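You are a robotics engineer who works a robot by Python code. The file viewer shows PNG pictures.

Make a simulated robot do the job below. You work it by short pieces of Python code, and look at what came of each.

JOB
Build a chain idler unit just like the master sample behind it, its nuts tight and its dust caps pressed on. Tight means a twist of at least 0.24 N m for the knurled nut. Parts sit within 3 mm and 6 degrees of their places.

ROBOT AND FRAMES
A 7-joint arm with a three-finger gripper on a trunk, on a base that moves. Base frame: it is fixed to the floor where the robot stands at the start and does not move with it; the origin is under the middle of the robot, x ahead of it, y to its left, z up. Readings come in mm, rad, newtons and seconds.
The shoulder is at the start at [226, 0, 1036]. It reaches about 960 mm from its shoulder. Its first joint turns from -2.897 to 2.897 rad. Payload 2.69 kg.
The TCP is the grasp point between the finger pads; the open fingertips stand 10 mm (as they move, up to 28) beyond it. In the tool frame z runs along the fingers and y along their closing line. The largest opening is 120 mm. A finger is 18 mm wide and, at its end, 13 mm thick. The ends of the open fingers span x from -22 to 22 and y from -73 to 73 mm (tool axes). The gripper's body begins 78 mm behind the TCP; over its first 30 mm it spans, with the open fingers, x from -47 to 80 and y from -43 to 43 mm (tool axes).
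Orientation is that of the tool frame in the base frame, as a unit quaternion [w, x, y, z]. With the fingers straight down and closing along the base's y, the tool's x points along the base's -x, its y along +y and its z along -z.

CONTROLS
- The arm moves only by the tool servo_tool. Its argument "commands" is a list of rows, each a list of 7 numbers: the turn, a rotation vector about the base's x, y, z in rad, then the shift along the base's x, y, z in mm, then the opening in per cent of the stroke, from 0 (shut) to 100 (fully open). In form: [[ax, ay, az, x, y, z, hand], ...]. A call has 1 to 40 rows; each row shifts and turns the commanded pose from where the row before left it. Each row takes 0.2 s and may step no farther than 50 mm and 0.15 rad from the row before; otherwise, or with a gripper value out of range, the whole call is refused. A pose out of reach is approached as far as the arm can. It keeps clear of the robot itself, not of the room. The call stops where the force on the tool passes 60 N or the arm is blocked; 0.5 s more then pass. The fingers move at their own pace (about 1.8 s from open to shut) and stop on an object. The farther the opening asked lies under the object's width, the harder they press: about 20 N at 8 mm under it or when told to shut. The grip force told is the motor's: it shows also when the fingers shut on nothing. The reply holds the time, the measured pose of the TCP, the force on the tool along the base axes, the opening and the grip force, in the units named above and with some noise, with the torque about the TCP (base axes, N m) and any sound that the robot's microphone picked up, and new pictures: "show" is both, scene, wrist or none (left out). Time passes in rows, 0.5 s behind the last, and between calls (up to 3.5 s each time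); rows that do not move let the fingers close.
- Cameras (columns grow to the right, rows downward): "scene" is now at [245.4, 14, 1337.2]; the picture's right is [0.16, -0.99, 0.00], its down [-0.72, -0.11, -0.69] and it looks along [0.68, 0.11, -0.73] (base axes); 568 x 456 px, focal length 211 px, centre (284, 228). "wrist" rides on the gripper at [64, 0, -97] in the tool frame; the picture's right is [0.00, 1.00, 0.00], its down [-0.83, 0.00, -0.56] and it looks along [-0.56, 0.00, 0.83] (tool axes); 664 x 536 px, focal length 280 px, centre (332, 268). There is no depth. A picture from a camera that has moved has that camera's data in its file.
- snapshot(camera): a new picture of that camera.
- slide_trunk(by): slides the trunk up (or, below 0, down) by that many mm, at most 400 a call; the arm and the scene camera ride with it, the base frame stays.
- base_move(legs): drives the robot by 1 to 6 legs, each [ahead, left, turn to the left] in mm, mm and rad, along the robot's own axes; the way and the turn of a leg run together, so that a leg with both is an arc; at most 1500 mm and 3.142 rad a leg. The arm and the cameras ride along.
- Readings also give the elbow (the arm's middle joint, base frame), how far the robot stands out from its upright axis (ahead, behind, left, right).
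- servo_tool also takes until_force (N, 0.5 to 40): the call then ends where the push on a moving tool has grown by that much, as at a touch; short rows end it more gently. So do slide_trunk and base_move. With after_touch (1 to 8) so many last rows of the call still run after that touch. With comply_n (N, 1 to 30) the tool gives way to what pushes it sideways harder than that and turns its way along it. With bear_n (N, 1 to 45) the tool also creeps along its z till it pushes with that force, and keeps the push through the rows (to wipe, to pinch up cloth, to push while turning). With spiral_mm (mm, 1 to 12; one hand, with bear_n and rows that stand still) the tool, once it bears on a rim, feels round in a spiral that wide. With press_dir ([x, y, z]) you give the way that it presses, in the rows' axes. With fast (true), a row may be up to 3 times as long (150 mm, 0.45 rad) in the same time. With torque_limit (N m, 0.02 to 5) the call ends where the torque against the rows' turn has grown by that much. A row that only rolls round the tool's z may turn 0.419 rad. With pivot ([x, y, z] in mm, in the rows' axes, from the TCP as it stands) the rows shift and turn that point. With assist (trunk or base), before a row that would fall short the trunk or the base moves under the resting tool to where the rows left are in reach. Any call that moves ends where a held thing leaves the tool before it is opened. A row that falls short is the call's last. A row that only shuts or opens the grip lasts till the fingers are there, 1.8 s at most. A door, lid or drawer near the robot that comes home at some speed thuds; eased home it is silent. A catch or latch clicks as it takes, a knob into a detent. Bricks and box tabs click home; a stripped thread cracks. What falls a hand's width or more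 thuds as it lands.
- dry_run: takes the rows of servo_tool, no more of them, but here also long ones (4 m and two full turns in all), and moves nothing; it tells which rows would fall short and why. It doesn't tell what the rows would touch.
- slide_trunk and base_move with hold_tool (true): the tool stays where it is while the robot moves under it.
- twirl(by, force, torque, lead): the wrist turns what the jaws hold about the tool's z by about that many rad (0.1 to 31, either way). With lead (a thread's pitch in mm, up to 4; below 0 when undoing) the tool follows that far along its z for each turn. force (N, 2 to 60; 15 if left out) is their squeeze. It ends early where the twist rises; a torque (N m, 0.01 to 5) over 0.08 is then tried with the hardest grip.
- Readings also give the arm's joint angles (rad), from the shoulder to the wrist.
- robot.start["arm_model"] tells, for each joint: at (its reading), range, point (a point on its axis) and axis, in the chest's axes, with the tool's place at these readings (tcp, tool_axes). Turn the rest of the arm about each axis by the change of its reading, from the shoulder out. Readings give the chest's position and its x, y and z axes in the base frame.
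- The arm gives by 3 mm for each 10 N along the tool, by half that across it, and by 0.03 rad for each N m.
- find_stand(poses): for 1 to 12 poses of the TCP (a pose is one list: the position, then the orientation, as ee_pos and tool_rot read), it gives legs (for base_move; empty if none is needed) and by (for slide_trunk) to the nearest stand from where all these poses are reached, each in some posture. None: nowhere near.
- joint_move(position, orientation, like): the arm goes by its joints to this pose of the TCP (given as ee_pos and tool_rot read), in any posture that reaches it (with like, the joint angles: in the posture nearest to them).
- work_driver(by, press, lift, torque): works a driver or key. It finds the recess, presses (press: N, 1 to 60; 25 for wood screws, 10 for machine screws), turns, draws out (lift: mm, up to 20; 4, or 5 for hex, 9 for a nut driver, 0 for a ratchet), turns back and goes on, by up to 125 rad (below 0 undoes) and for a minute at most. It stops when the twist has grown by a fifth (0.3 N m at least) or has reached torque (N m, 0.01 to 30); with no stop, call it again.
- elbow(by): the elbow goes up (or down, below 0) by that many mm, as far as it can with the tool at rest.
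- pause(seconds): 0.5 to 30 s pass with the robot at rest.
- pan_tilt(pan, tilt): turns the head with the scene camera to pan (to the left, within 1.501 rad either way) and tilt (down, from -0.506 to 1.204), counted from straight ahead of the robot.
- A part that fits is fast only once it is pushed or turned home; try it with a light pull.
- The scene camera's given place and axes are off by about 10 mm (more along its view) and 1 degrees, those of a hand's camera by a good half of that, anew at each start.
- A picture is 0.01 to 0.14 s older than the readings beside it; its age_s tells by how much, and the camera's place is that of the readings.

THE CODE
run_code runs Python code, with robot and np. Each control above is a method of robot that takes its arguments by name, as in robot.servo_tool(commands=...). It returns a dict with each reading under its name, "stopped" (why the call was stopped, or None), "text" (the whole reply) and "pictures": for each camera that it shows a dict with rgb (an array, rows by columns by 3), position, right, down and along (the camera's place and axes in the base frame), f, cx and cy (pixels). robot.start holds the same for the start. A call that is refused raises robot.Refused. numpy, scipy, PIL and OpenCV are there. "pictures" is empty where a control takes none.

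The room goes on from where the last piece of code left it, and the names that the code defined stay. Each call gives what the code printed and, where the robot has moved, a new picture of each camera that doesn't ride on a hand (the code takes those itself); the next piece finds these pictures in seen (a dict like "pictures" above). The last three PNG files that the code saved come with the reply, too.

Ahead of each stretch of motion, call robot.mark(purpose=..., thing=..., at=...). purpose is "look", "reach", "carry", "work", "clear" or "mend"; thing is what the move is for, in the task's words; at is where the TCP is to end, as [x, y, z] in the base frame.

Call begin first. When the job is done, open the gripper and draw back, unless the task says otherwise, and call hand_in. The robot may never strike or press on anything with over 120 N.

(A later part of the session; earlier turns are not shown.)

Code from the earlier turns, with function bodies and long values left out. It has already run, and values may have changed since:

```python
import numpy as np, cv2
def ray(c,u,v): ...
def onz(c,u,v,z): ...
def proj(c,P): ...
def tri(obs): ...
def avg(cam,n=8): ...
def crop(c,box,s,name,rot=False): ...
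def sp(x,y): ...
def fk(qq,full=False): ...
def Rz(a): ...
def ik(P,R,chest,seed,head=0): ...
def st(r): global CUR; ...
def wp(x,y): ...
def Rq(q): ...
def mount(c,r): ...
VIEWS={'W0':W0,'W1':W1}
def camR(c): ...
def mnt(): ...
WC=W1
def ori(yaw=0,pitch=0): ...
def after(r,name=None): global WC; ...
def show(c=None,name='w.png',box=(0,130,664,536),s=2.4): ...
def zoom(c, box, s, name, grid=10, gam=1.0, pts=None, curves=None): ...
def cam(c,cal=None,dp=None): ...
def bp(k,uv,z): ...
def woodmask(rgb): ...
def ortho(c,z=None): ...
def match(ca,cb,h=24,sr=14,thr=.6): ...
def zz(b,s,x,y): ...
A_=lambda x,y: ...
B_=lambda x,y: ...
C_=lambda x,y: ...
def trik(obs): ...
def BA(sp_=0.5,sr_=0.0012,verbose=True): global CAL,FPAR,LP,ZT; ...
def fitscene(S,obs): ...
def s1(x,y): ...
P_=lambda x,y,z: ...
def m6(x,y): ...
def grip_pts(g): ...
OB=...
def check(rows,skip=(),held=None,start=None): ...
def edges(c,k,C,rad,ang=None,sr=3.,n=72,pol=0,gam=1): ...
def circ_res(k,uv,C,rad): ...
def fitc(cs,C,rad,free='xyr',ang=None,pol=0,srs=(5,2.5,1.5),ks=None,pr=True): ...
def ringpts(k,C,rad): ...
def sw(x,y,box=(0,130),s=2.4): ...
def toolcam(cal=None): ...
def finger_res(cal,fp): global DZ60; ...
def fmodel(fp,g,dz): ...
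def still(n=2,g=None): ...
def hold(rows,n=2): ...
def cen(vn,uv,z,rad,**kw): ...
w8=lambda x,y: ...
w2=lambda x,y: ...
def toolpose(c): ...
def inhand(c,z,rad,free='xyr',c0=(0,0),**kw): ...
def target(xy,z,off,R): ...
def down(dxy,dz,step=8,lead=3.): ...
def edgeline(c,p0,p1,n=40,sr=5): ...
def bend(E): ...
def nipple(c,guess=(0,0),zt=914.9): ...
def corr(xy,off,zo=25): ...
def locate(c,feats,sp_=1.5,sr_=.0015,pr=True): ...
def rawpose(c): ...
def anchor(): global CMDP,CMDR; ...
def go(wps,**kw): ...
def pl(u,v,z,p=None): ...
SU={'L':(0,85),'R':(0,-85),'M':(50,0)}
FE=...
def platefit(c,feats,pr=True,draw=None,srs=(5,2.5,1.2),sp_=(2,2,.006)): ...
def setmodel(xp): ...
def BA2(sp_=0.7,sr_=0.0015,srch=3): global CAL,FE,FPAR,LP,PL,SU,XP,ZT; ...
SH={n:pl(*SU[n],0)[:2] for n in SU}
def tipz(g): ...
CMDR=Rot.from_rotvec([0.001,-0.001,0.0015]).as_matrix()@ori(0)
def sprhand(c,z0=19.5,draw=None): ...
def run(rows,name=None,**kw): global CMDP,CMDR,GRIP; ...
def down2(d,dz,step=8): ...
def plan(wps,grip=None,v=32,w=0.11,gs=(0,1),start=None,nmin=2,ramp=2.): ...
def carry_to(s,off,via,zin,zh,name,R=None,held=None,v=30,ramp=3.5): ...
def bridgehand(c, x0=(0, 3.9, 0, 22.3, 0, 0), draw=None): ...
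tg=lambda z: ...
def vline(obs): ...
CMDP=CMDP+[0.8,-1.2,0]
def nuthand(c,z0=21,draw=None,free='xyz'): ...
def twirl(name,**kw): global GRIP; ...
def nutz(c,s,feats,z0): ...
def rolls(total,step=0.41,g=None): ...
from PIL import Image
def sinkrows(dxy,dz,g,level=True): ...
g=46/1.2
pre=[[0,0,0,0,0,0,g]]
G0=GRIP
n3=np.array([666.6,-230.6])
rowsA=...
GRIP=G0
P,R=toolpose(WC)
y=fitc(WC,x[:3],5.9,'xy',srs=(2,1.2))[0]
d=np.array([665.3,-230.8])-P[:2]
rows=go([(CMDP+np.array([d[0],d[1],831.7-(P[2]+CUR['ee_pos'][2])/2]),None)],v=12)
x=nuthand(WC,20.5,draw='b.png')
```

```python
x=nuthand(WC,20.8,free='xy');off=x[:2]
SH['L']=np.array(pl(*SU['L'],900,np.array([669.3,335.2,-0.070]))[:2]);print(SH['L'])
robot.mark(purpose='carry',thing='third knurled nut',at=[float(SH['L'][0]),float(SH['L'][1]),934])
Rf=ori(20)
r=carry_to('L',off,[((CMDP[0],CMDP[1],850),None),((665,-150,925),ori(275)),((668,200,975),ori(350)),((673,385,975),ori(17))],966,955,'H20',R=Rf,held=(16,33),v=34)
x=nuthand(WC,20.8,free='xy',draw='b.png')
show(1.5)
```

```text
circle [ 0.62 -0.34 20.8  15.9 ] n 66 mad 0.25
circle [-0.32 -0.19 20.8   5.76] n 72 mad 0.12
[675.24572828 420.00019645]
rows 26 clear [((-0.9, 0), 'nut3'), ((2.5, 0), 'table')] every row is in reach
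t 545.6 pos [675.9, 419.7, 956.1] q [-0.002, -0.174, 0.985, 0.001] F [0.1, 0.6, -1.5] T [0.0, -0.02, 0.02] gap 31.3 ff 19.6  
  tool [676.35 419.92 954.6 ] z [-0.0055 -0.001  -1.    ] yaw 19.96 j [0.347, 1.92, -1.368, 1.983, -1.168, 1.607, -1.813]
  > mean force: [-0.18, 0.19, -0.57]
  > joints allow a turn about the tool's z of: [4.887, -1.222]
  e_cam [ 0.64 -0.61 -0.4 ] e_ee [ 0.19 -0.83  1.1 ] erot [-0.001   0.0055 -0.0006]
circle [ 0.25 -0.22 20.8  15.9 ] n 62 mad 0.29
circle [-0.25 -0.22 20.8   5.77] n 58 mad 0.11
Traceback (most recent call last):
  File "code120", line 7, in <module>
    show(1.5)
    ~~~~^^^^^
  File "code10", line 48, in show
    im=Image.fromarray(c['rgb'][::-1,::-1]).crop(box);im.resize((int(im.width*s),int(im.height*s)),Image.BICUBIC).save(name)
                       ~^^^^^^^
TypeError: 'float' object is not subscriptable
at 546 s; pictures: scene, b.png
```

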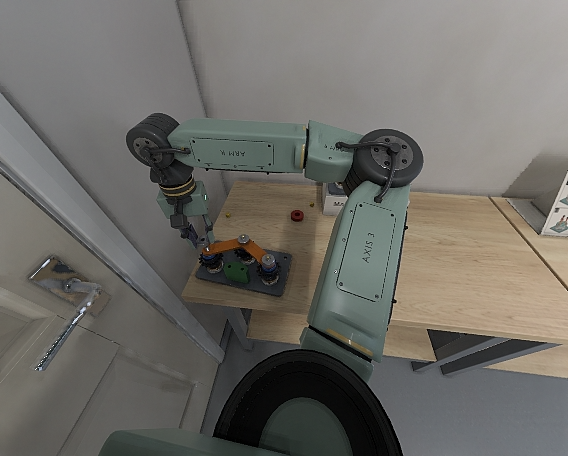

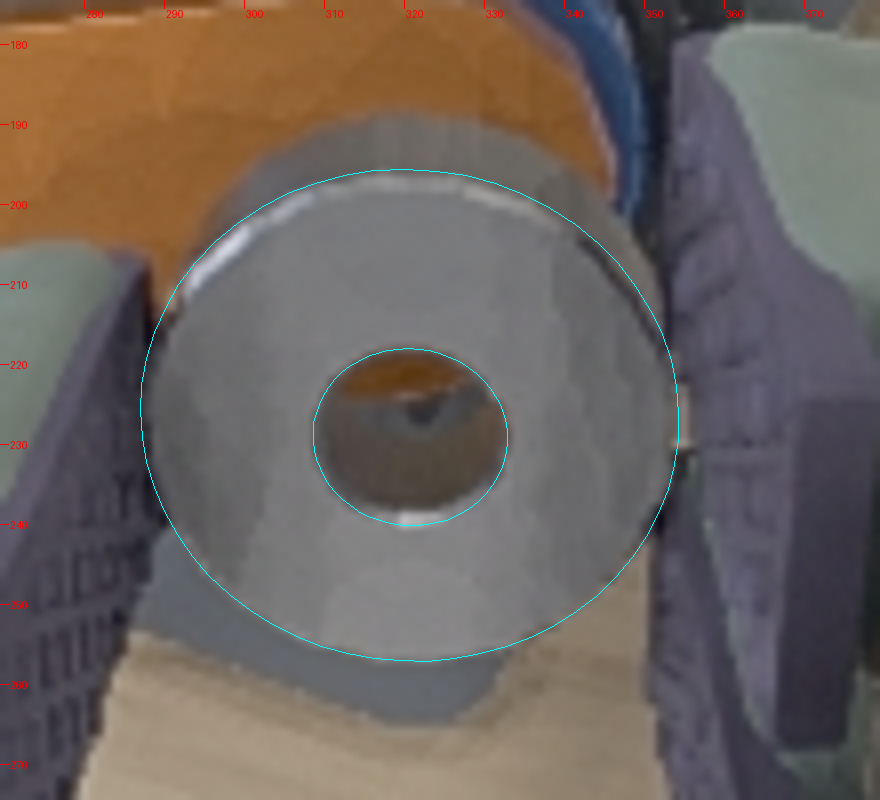

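```python
Image.fromarray(WC['rgb']).resize((1328,1072),Image.BICUBIC).save('a.png')
print(FE)
```

```text
{'hL': ((np.float64(77.04943352558284), np.float64(112.07915952054596), np.float64(810.8624525190762)), 5.37, None), 'hR': ((np.float64(77.04943352558284), np.float64(-112.07915952054596), np.float64(810.8624525190762)), 5.37, None), 'pL': ((np.float64(-21.980124779116107), np.float64(17.98452400804594), np.float64(841.5248616084777)), 4.02, 'near'), 'pR': ((np.float64(-21.980124779116107), np.float64(-17.98452400804594), np.float64(841.5248616084777)), 4.02, 'near'), 'nL': ((0, np.float64(85.00838195646452), np.float64(915.1105563537162)), 3.0, 'far'), 'sL': ((0, np.float64(85.00838195646452), np.float64(882.5494247700741)), 10.03, 'near'), 'wL': ((0, np.float64(85.00838195646452), np.float64(810.8624525190762)), 24, 'near'), 'nR': ((0, np.float64(-85.00838195646452), np.float64(915.1105563537162)), 3.0, 'far'), 'sR': ((0, np.float64(-85.00838195646452), np.float64(882.5494247700741)), 10.03, 'near'), 'wR': ((0, np.float64(-85.00838195646452), np.float64(810.8624525190762)), 24, 'near'), 'nM': ((np.float64(50.041929125218786), 0, np.float64(915.1105563537162)), 3.0, 'far'), 'sM': ((np.float64(50.041929125218786), 0, np.float64(882.5494247700741)), 10.03, 'near'), 'wM': ((np.float64(50.041929125218786), 0, np.float64(810.8624525190762)), 24, 'near'), 'gL': ((-22, 18, 866.6), 4.45, None), 'gR': ((-22, -18, 866.6), 4.45, None), 'bL': ((0, np.float64(85.00838195646452), 874.2), 18, 'near'), 'bR': ((0, np.float64(-85.00838195646452), 874.2), 18, 'near'), 'bM': ((np.float64(50.041929125218786), 0, 874.2), 18, 'near')}
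at 546 s; pictures: a.png
```

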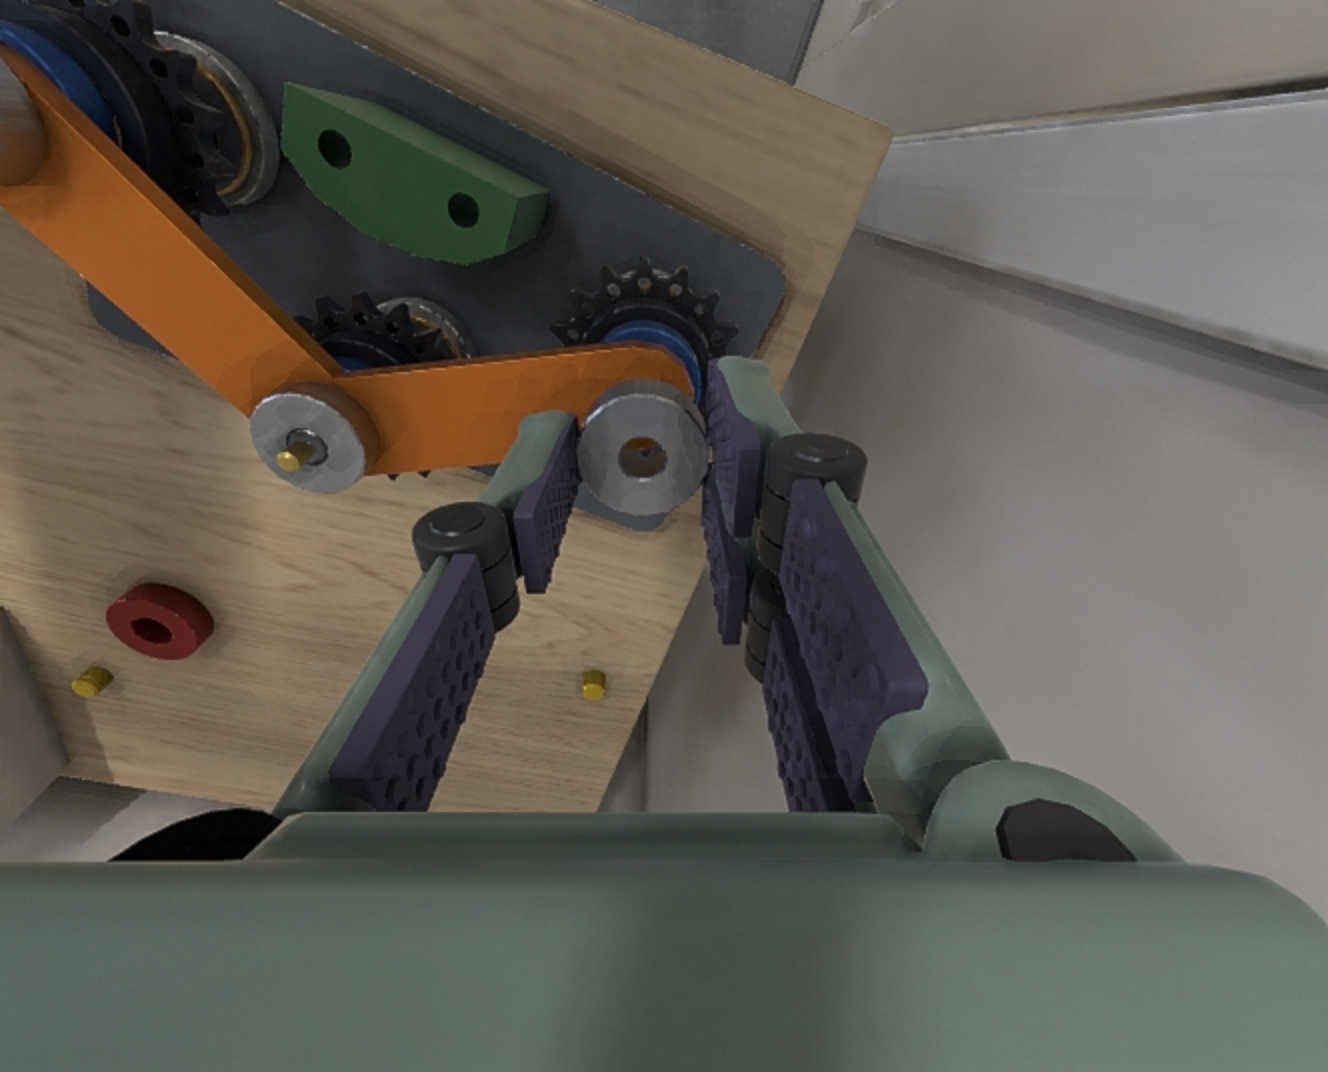

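```python
p=platefit(WC,['gL','gR','nM','bL'],sp_=(3,3,.004),srs=(6,3,1.2),draw='b.png')
S=pl(*SU['L'],907,p);print(S)
off=np.array([0.0,-0.22]);d=corr(S[:2],off,33);print(d)
k=cam(WC)
print(bp(k,(593/2,689/2),810.5),bp(k,(85/2,685/2),810.5))
zoom(WC,(276,325,316,360),16,'c.png');zoom(WC,(26,325,66,360),16,'d.png')
```

```text
plate [670.9049 333.8752  -0.0669] [ 0.3621 -0.0001  0.    ] {'gL': (36, 0.11), 'gR': (36, 0.12), 'nM': (8, 0.27), 'bL': (19, 0.32)} tool [676.35 419.91 954.96]
[676.58513154 418.69355815 907.        ]
[ 0.33775764 -0.9740314 ]
[895.85196426 458.6354034  810.5       ] [1002.86462768  156.259765    810.5       ]
at 546 s; pictures: b.png, c.png, d.png
```

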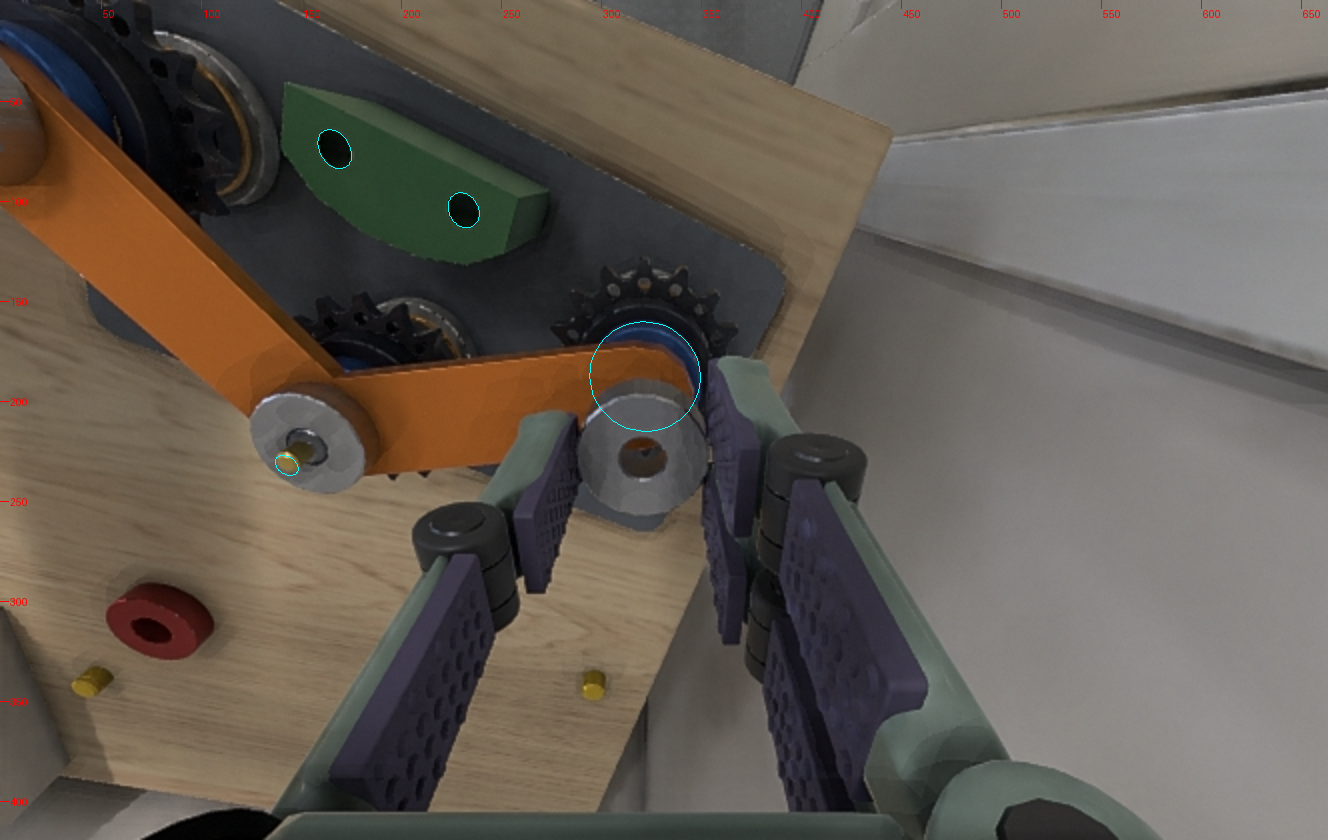

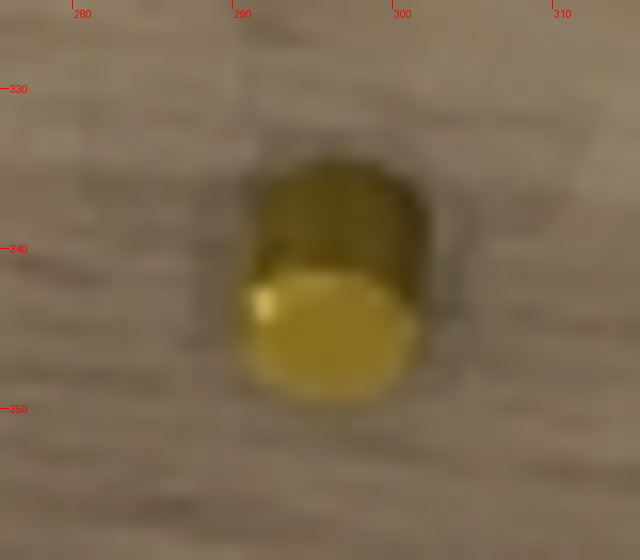

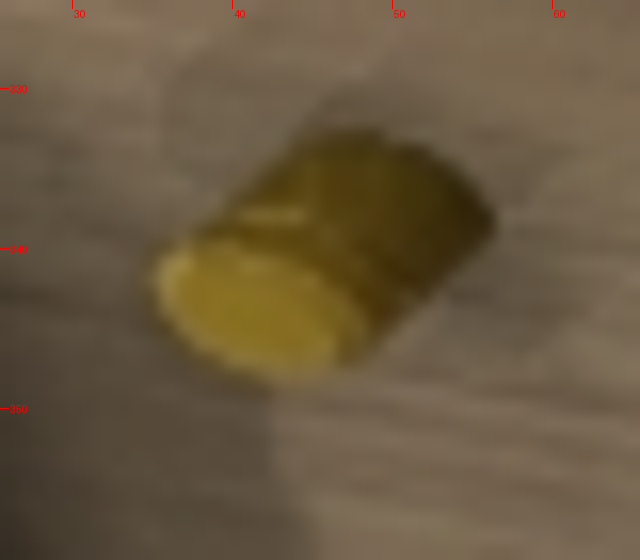

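```python
rows=[[0,0,0,float(d[0]*.6),float(d[1]*.6),-1.5,GRIP],[0,0,0,float(d[0]*.4),float(d[1]*.4),-2.5,GRIP]]+[[0,0,0,0,0,-3.5,GRIP]]*3+[[0,0,0,0,0,-2,GRIP]]*5
r=run(rows,'N17',until_force=3.5)
x=nuthand(WC,20.8,free='xy',draw='b.png')
```

```text
t 548.2 pos [676.1, 419.3, 933.0] q [-0.002, -0.174, 0.985, 0.001] F [-0.3, 0.0, 0.3] T [0.03, 0.0, 0.01] gap 30.8 ff 20.2 STOP stopped in row 10: the force on the tool changed by as much as was asked; the commanded pose now lies on the row's line, as far along as the tool got
  tool [675.41 418.91 933.71] z [-0.0043  0.0007 -1.    ] yaw 19.89 j [0.351, 1.894, -1.403, 2.011, -1.204, 1.578, -1.805]
  > joints allow a turn about the tool's z of: [4.887, -1.222]
  > stopped in row 10: the force on the tool changed by as much as was asked; the commanded pose now lies on the row's line, as far along as the tool got
  e_cam [-0.72 -0.5   3.14] e_ee [-0.03 -0.11  2.43] erot [ 0.0009  0.0029 -0.0017]
circle [ 0.2  -0.27 20.8  15.9 ] n 65 mad 0.19
circle [-0.15 -0.13 20.8   5.75] n 65 mad 0.13
at 548 s; pictures: scene, b.png
```

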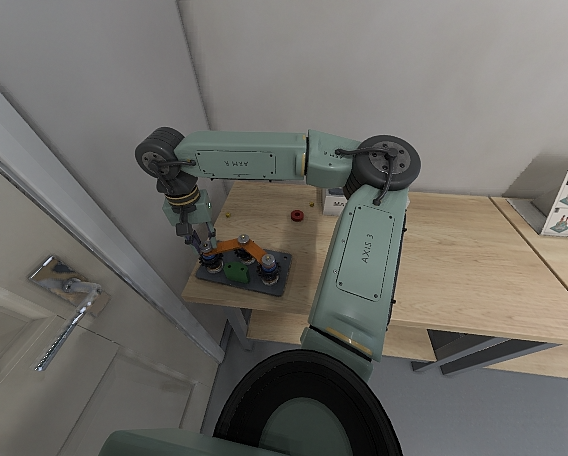

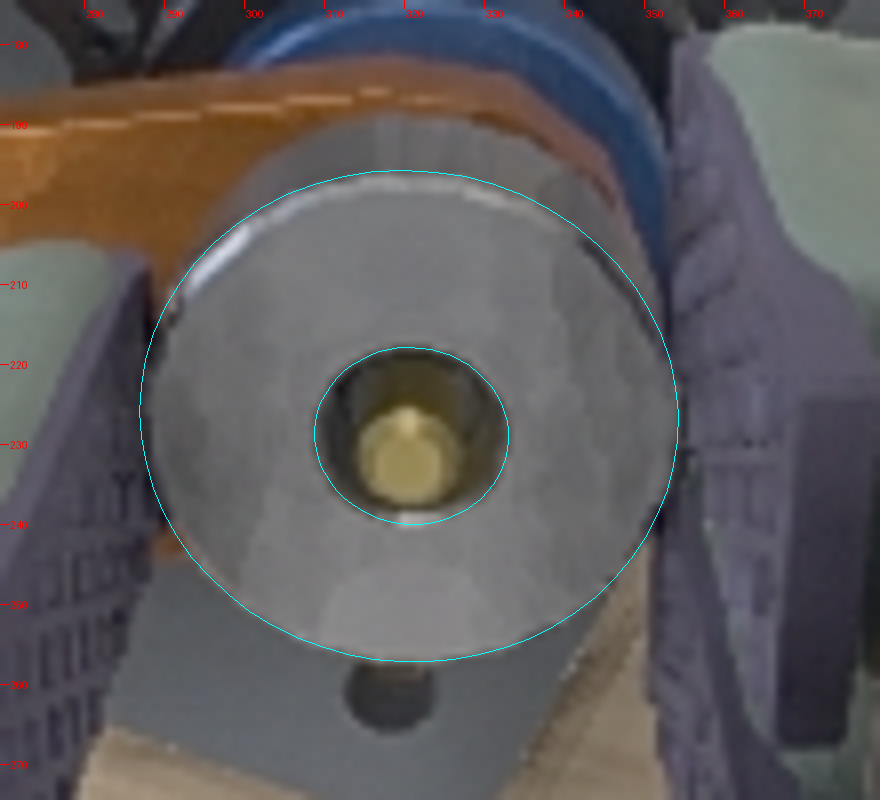

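```python
robot.mark(purpose='work',thing='knurled nut on the left shaft',at=[675.8,419,927])
r=run(rolls(3.7,step=.3),'N18',bear_n=3)
x=nuthand(WC,22,free='xy',draw='b.png')
Image.fromarray(WC['rgb']).resize((1328,1072),Image.BICUBIC).save('a.png')
```

```text
t 551.4 pos [675.0, 419.0, 932.0] q [-0.005, 0.994, -0.105, -0.003] F [-0.7, 2.9, 0.4] T [0.07, 0.01, 0.08] gap 30.8 ff 19.9  
  tool [676.51 421.05 932.83] z [-0.0056  0.0104 -0.9999] yaw 167.88 j [0.386, 2.18, -1.576, 2.018, -1.005, 1.306, 1.765]
  > joints allow a turn about the tool's z of: [1.222, -4.887]
  e_cam [ 0.75  1.95 -0.52] e_ee [-0.75 -0.11 -1.35] erot [ 0.0097  0.0013 -0.0003]
circle [-0.46 -0.07 22.   15.9 ] n 64 mad 0.33
circle [-1.07 -0.34 22.    5.86] n 72 mad 0.08
at 551 s; pictures: scene, b.png, a.png
```

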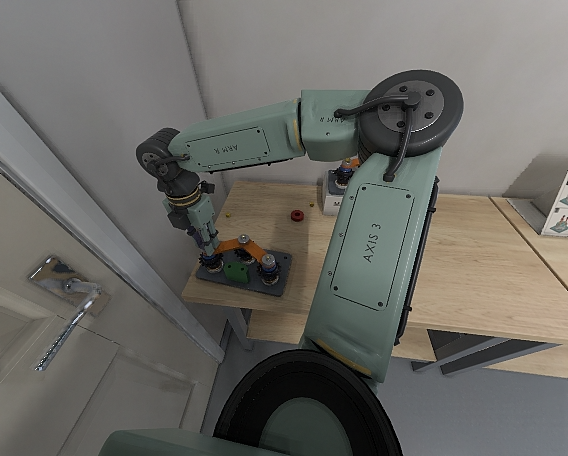

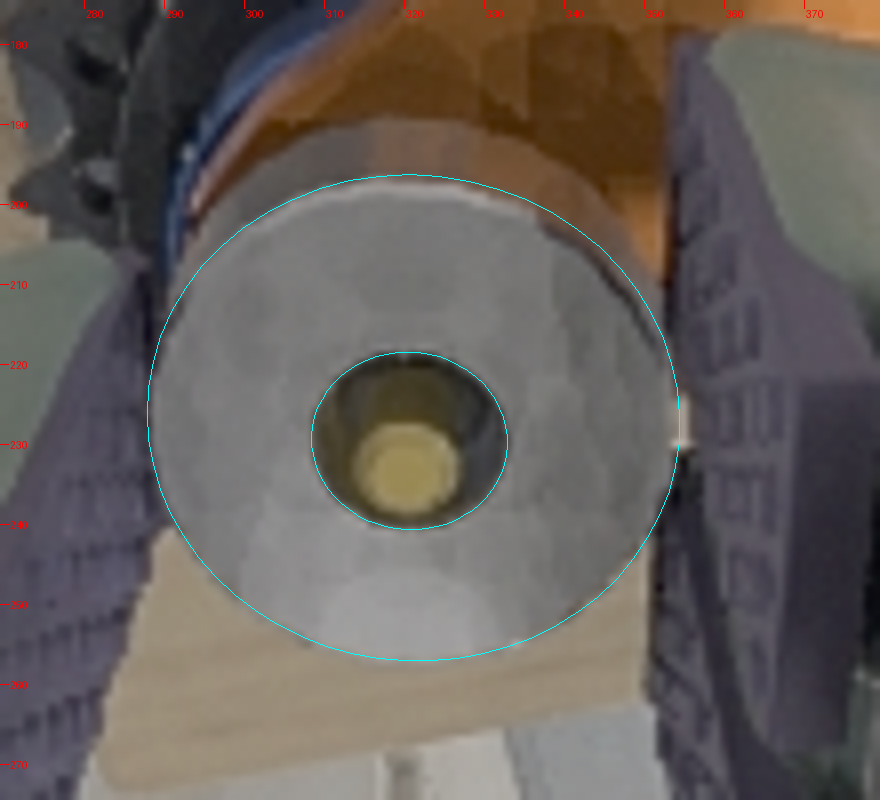

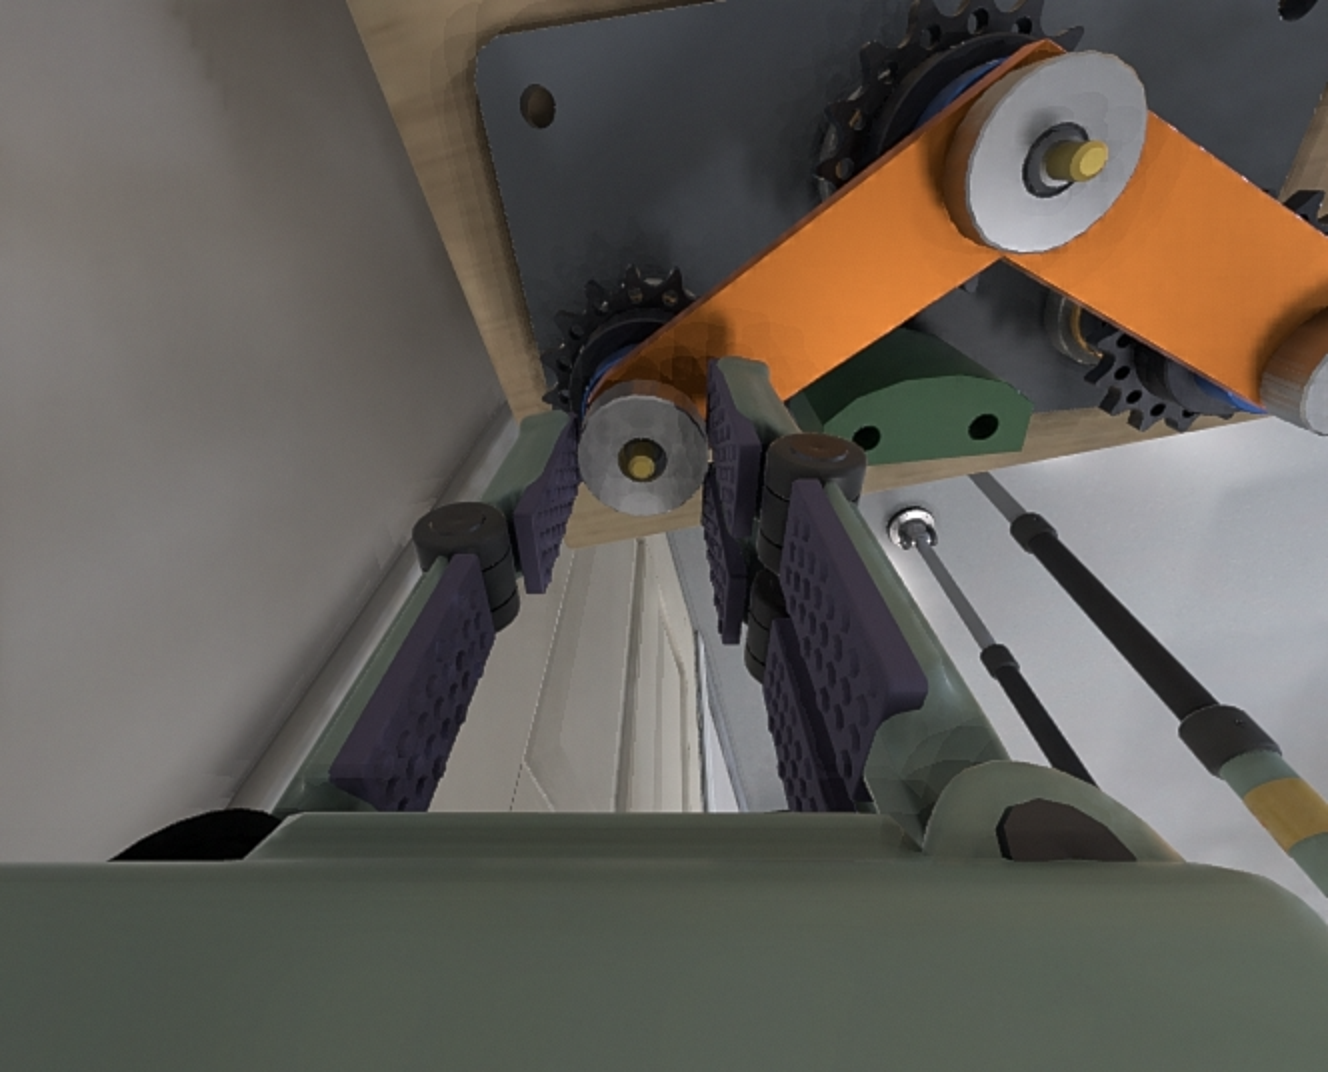

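```python
g=41/1.2
r=run([[0,0,0,0,0,0,g]]+sinkrows([0,0.4],5.2,41),'N19')
x=nuthand(WC,16.5,free='xy')
if np.hypot(*x[:2])<2:
    r=twirl('N20',by=14,lead=1.5,torque=0.35)
    Image.fromarray(WC['rgb']).resize((1328,1072),Image.BICUBIC).save('a.png')
```

```text
t 552.8 pos [675.7, 419.6, 925.3] q [0.002, 0.995, -0.102, -0.001] F [0.1, 0.4, -0.7] T [0.02, -0.01, -0.03] gap 41.2 ff 0.1  
  tool [676.4  420.27 926.52] z [-0.0025 -0.0048 -1.    ] yaw 168.28 j [0.365, 2.075, -1.534, 2.018, -1.093, 1.395, 1.819]
  > joints allow a turn about the tool's z of: [1.222, -4.887]
  e_cam [ 0.65 -0.16 -0.7 ] e_ee [-0.05 -0.83 -1.92] erot [-0.0048  0.0025  0.0069]
circle [-1.41 -0.39 16.5  15.9 ] n 71 mad 0.29
circle [-1.8  -0.6  16.5   5.92] n 72 mad 0.07
t 607.4 pos [674.7, 418.7, 922.7] q [0.004, 0.732, 0.682, -0.006] F [-0.1, 0.2, 0.5] T [-0.01, 0.02, 0.02] gap 47.1 ff 0.0  
  tool [675.19 420.08 922.14] z [-0.0022 -0.014  -0.9999] yaw -93.98 j [0.335, 1.848, -1.415, 2.019, -1.25, 1.599, 0.206]
  > mean force: [0.06, -0.27, -0.07]
  > fingers rolled: 13.998
  > strokes: 6
at 607 s; pictures: scene, a.png
```

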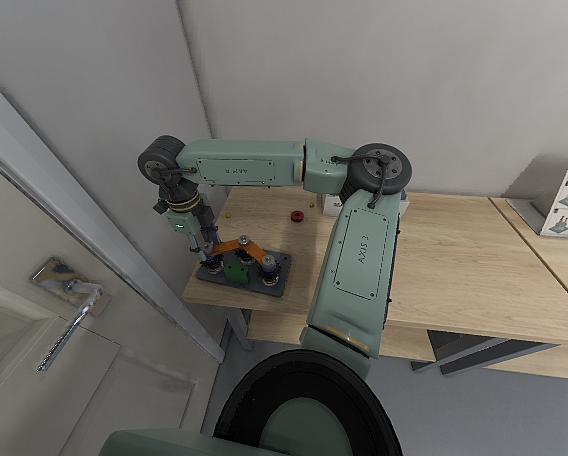

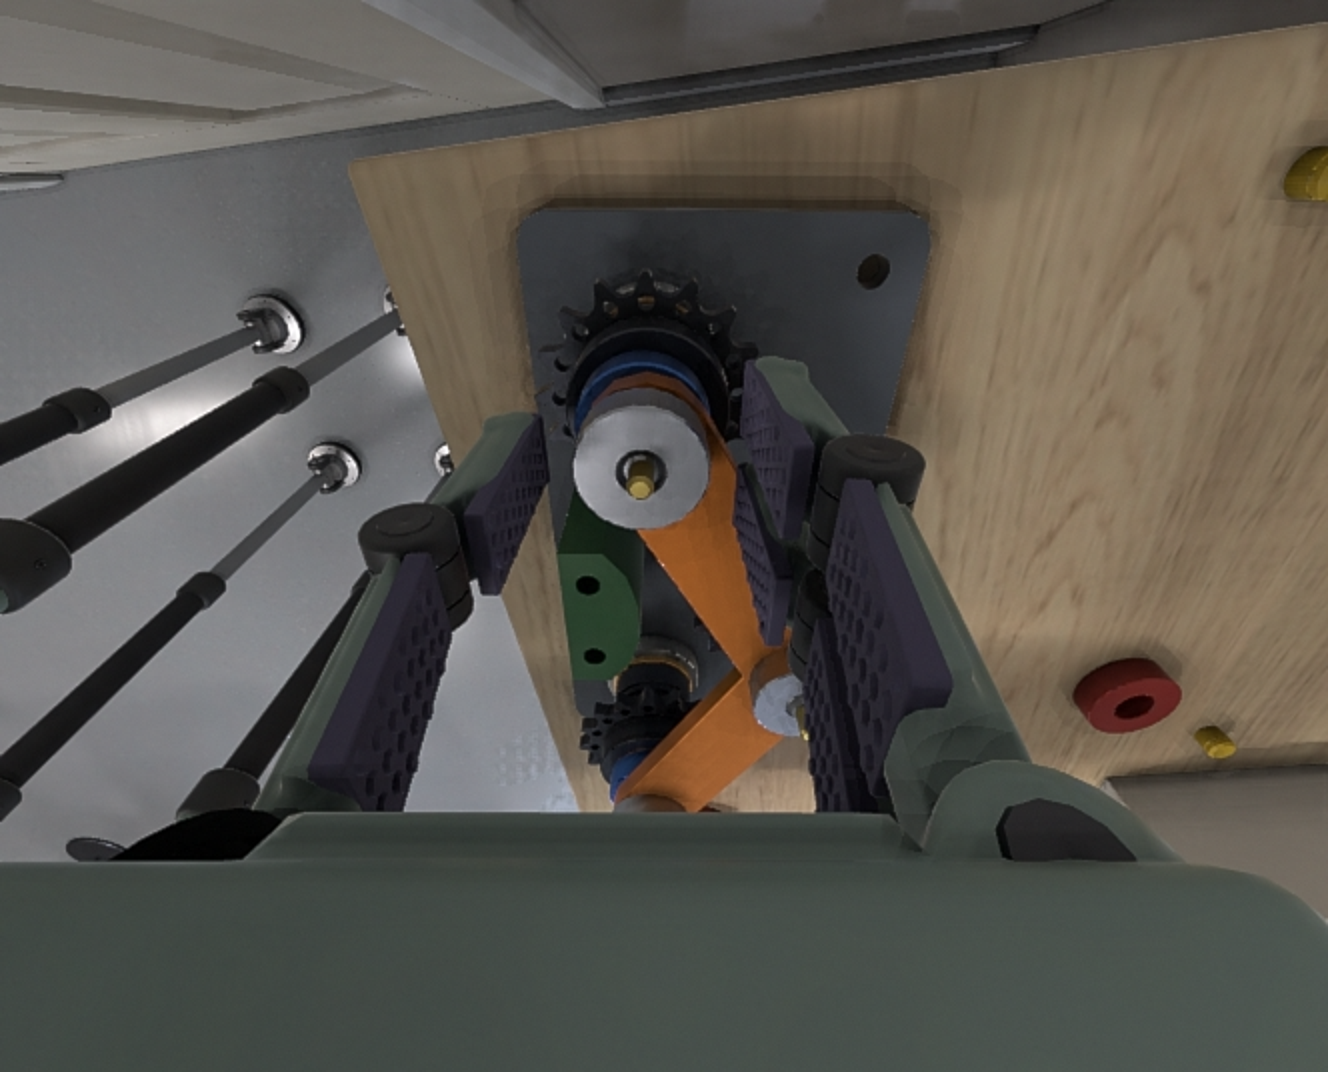

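```python
print(nutz(WC,'L',['hL','gL','gR','nL'],908))
x=nuthand(WC,14.5,free='xy');P,R=toolpose(WC);d=(R@np.array([x[0]-0.3,x[1],14.5]))[:2];print(d)
r=run(sinkrows(d*0.8,-4.6,42),'N21')
r=twirl('N22',by=17,lead=1.5,torque=0.35)
Image.fromarray(WC['rgb']).resize((1328,1072),Image.BICUBIC).save('a.png')
```

```text
plate [669.0095 334.5089  -0.0685] [0.4484 0.     0.0005] {'hL': (36, 0.17), 'gL': (36, 0.15), 'gR': (36, 0.22), 'nL': (31, 0.16)} tool [675.14 420.08 922.59]
circle [674.83 419.32 907.31  15.9 ] n 71 mad 0.19
circle [674.83 419.32 908.26   5.9 ] n 68 mad 0.16
907.7854064698461
circle [ 0.22 -0.59 14.5  15.9 ] n 60 mad 0.29
circle [-0.61 -0.35 14.5   5.83] n 66 mad 0.09
[-0.63294169 -0.2403064 ]
t 608.3 pos [675.5, 418.5, 926.8] q [0.003, 0.732, 0.682, 0.001] F [0.2, -0.3, -0.3] T [-0.01, 0.0, -0.03] gap 41.8 ff 0.2  
  tool [674.69 419.36 925.95] z [ 0.0041 -0.0037 -1.    ] yaw -94.0 j [0.344, 1.852, -1.403, 2.028, -1.25, 1.597, 0.208]
  > joints allow a turn about the tool's z of: [2.793, -3.316]
  e_cam [ 0.25  0.16 -1.07] e_ee [ 1.06 -0.7  -0.22] erot [-0.0036 -0.0036 -0.0002]
t 687.5 pos [675.2, 419.3, 932.2] q [0.003, 0.544, 0.839, -0.004] F [1.1, 0.0, 0.5] T [-0.01, -0.02, 0.02] gap 47.3 ff 0.0 STOP it turns too hard, or the strokes slip, at about 0.29 N m
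  tool [674.92 419.82 930.83] z [ 0.0025 -0.0087 -1.    ] yaw -65.77 j [0.326, 1.805, -1.365, 2.016, -1.272, 1.66, -0.269]
  > mean force: [-0.17, -0.07, 0.03]
  > fingers rolled: 15.01
  > strokes: 9
  > stopped: it turns too hard, or the strokes slip, at about 0.29 N m
at 688 s; pictures: scene, a.png
```

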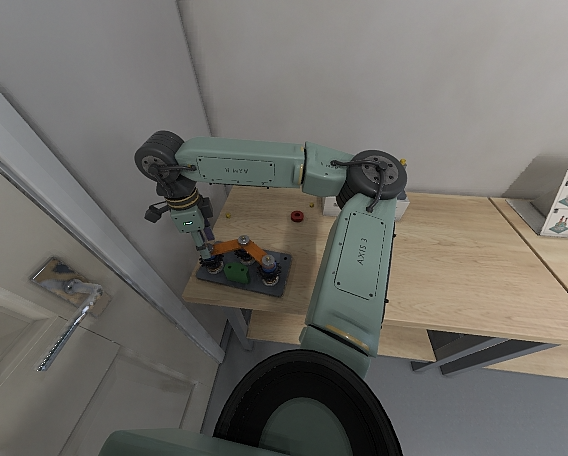

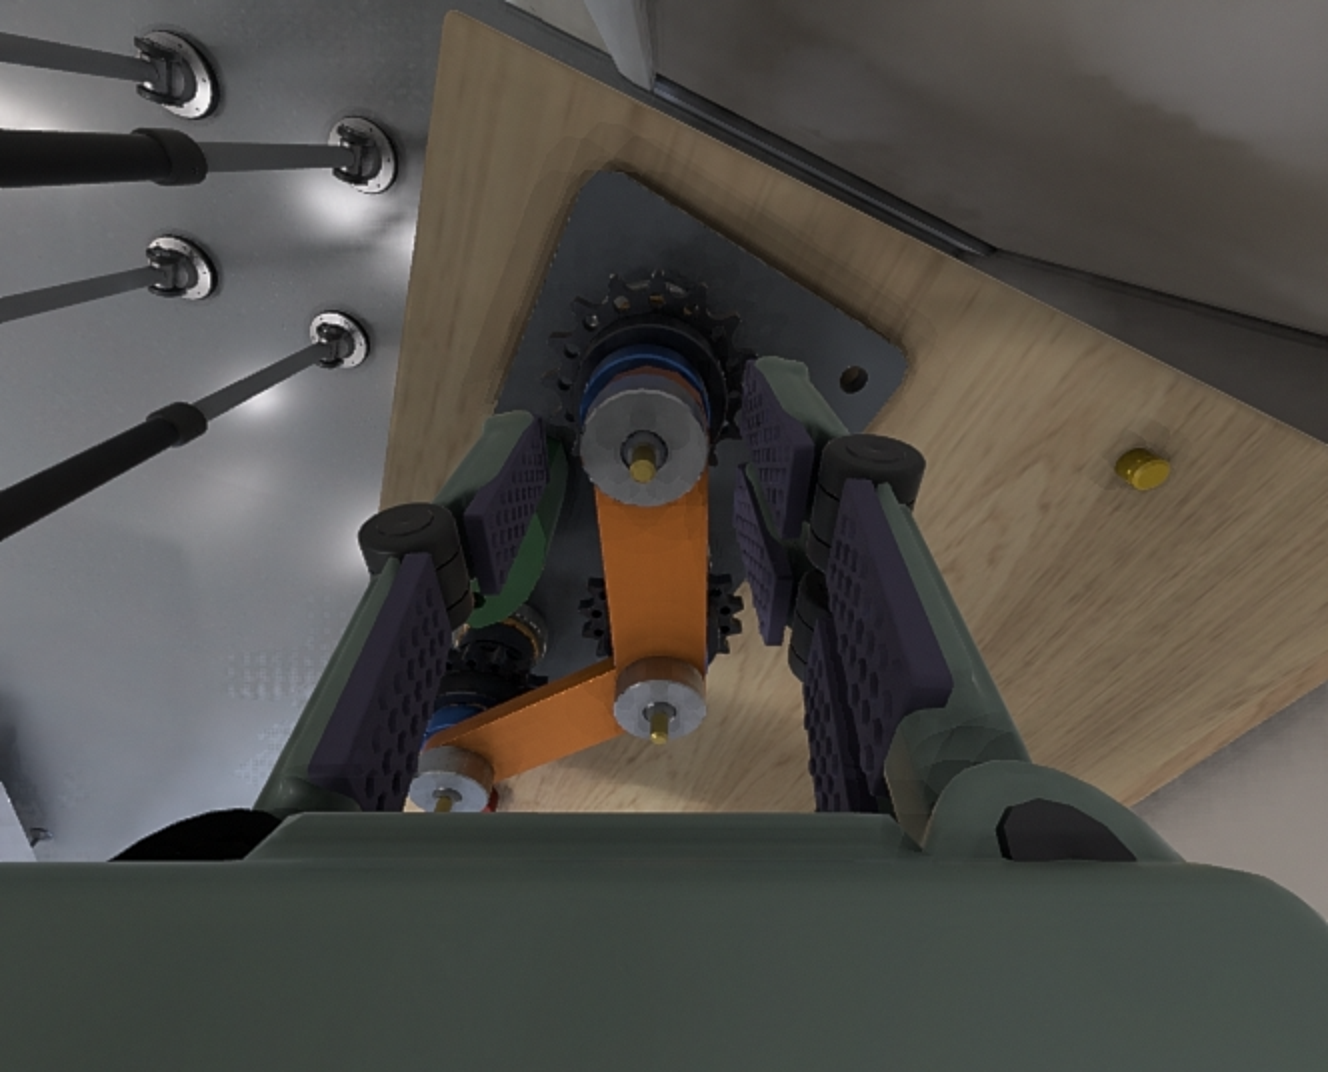

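```python
print(nutz(WC,'L',['hL','nM','nL'],905))
P,R=toolpose(WC);x=nuthand(WC,P[2]-904.6,free='xy');d=(R@np.array([x[0]-0.3,x[1],x[2]]))[:2];print(d)
robot.mark(purpose='work',thing='knurled nut on the left shaft',at=[675,419.4,924.7])
r=run(sinkrows(d*0.8,6.7,42)+still(1,12)+still(1,12),'N23')
ax=CMDR[:,2]
rows=[[*map(float,ax*0.02),0,0,0,GRIP] for _ in range(40)]
r=run(rows,'N24',torque_limit=0.32)
```

```text
plate [669.4537 333.6421  -0.0702] [ 0.8444 -0.0003 -0.0005] {'hL': (36, 0.13), 'nM': (29, 0.06), 'nL': (36, 0.25)} tool [674.96 419.8  931.7 ]
circle [675.42 418.44 904.25  15.9 ] n 72 mad 0.21
circle [675.42 418.44 904.8    5.9 ] n 61 mad 0.12
904.524500893473
circle [-0.85 -0.04 27.1  15.9 ] n 72 mad 0.21
circle [-1.29 -0.09 27.1   5.95] n 62 mad 0.08
[ 0.51862366 -1.30238828]
t 689.9 pos [675.0, 419.4, 926.3] q [0.0, 0.543, 0.84, 0.0] F [-2.2, -0.3, 2.3] T [-0.03, 0.02, 0.02] gap 31.6 ff 19.7  
  tool [672.91 420.25 926.66] z [-0.0002  0.0014 -1.    ] yaw -65.84 j [0.33, 1.796, -1.372, 2.025, -1.281, 1.649, -0.269]
  > mean force: [-1.1, -0.67, 0.38]
  > joints allow a turn about the tool's z of: [3.316, -2.793]
  e_cam [-2.57  1.73  1.85] e_ee [-0.47  0.88  1.49] erot [ 0.0011 -0.0002 -0.0012]
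t 702.2 pos [675.5, 419.1, 925.0] q [0.0, 0.825, 0.565, -0.002] F [-3.3, -0.3, -0.2] T [0.06, 0.1, 0.17] gap 30.7 ff 20.3  
  tool [674.02 419.51 924.79] z [-0.0022 -0.0031 -1.    ] yaw -111.17 j [0.347, 1.887, -1.429, 2.023, -1.225, 1.557, 0.492]
  > joints allow a turn about the tool's z of: [2.618, -3.491]
  e_cam [-1.15  0.73 -0.36] e_ee [ 0.33  0.32 -0.15] erot [-0.0037  0.0018  0.008 ]
at 702 s; pictures: scene
```

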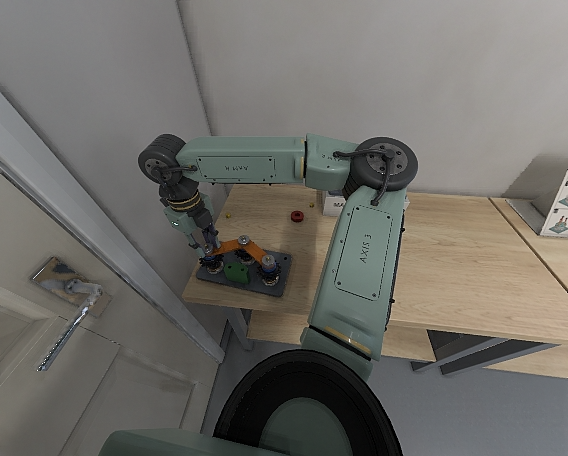

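```python
def polar(c,zt=904.6,r0=6.5,r1=17.5):
    P,R=toolpose(c);x=inhand(c,P[2]-zt,5.9,'xy',c0=(-0.5,-0.2),srs=(5,2,1.2),pr=False);kt=toolcam()
    A=np.radians(np.arange(0,360,0.25));rr=np.linspace(r0,r1,160)
    # base-frame angles
    out=np.zeros((len(rr),len(A),3))
    dirs=(R.T@np.c_[np.cos(A),np.sin(A),0*A].T).T;dirs[:,2]=0
    pts=x[:3]+rr[:,None,None]*dirs[None]
    uv=np.array([proj(kt,p_) for p_ in pts.reshape(-1,3)]).reshape(len(rr),len(A),-1)
    return cv2.remap(c['rgb'],uv[...,0].astype(np.float32),uv[...,1].astype(np.float32),cv2.INTER_CUBIC)
ims=[polar(VIEWS[n]) for n in ('N22','N23','N24')]
im=np.vstack(ims).astype(float);im=np.clip((im-50)*1.9,0,255).astype(np.uint8)
Image.fromarray(im).save('a.png')
zoom(VIEWS['N23'],(270,175,380,275),8,'b.png',gam=.8);zoom(VIEWS['N24'],(270,175,380,275),8,'c.png',gam=.8)
```

```text
at 702 s; pictures: a.png, b.png, c.png
```

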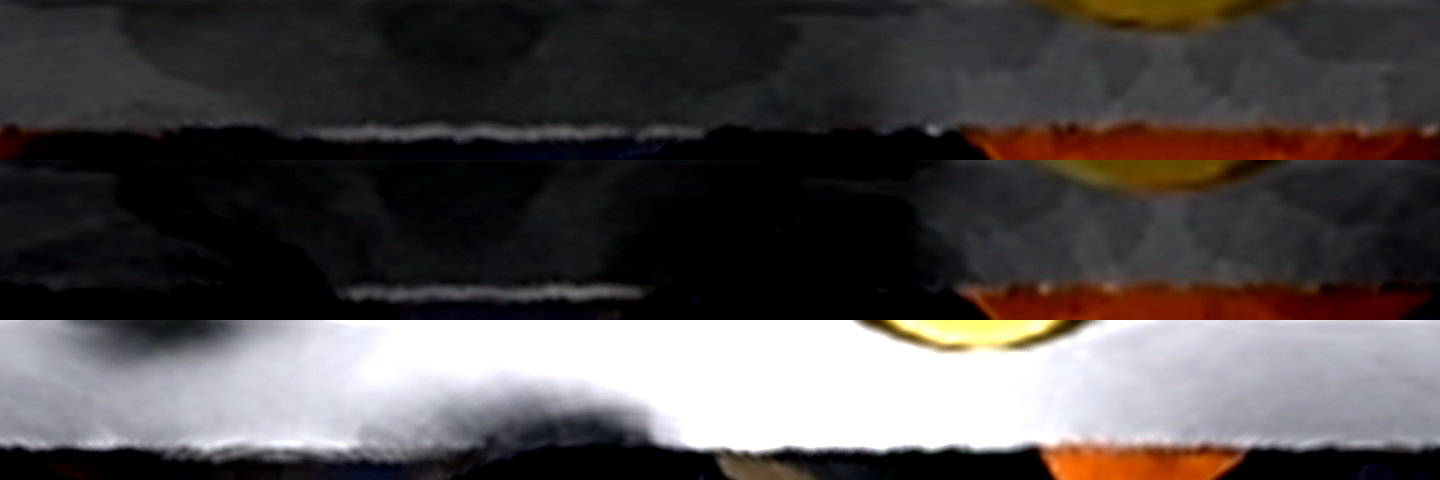

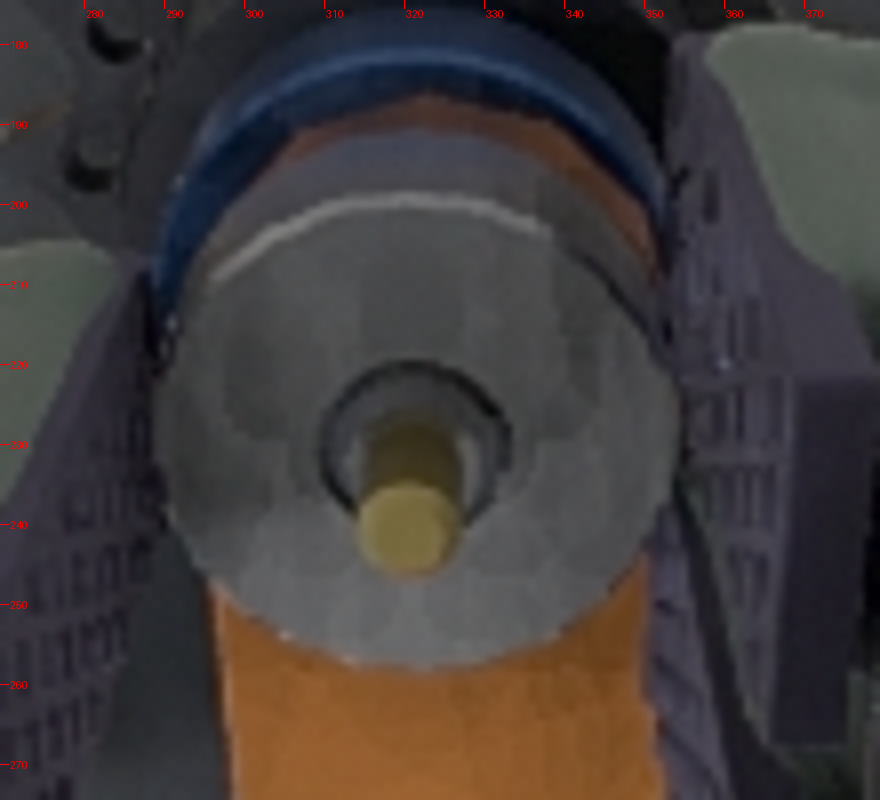

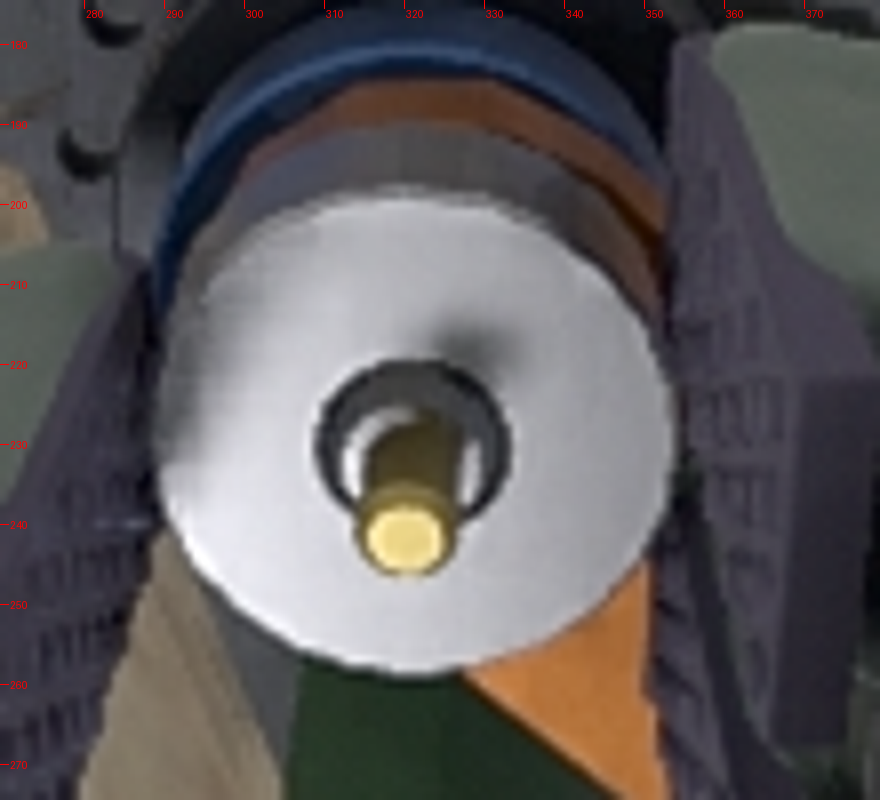

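```python
T=[robot.pause(seconds=0.5)['ft_torque'] for _ in range(5)];print(np.array(T),np.mean(T,0))
ax=CMDR[:,2]
rows=[[*map(float,ax*0.02),0,0,0,GRIP] for _ in range(25)]
b=np.mean(T,0)[2]
r=run(rows,'N25',torque_limit=float(max(0.1,0.28-b)))
print(r['text'])
```

```text
[[0.05 0.05 0.16]
 [0.02 0.01 0.17]
 [0.05 0.02 0.15]
 [0.04 0.04 0.11]
 [0.01 0.06 0.12]] [0.034 0.036 0.142]
t 712.2 pos [676.0, 418.9, 925.0] q [-0.003, 0.921, 0.389, 0.0] F [-0.2, 0.4, 0.5] T [0.02, 0.0, -0.07] gap 30.7 ff 19.7 STOP stopped in row 21: the torque grew by the amount asked; the commanded pose is now the measured one
  tool [675.23 420.26 924.74] z [ 0.0001  0.0023 -1.    ] yaw -134.2 j [0.351, 1.869, -1.421, 2.028, -1.237, 1.566, 0.899]
  > joints allow a turn about the tool's z of: [2.094, -3.84]
  > stopped in row 21: the torque grew by the amount asked; the commanded pose is now the measured one
  e_cam [ 0.14  1.37 -0.35] e_ee [ 0.91  0.02 -0.1 ] erot [ 0.0027 -0.0011  0.104 ]
time: 712.2
ee_pos: [676.0, 418.9, 925.0]
tool_rot: [-0.003, 0.921, 0.389, 0.0]
force: [-0.2, 0.4, 0.5]
ft_torque: [0.02, 0.0, -0.07]
finger_gap: 30.7
finger_force: 19.7
joint angles: [0.351, 1.869, -1.421, 2.028, -1.237, 1.566, 0.899]
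elbow: [687.2, 55.2, 1145.8]
joints allow a turn about the tool's z of: [2.094, -3.84]
trunk travel left (down, up): [-615.0, -2.0]
robot x, y, heading: [128.9, 144.3, -0.001]
stands out: [633.0, 306.0, 348.0, 306.0]
chest position: [254.0, 142.3, 1039.3]
chest axes: [[1.0, -0.0024, 0.0], [0.0024, 1.0, -0.0001], [0.0, 0.0001, 1.0]]
head pan, tilt: [0.155, 0.812]
stopped in row 21: the torque grew by the amount asked; the commanded pose is now the measured one
at 712 s; pictures: scene
```

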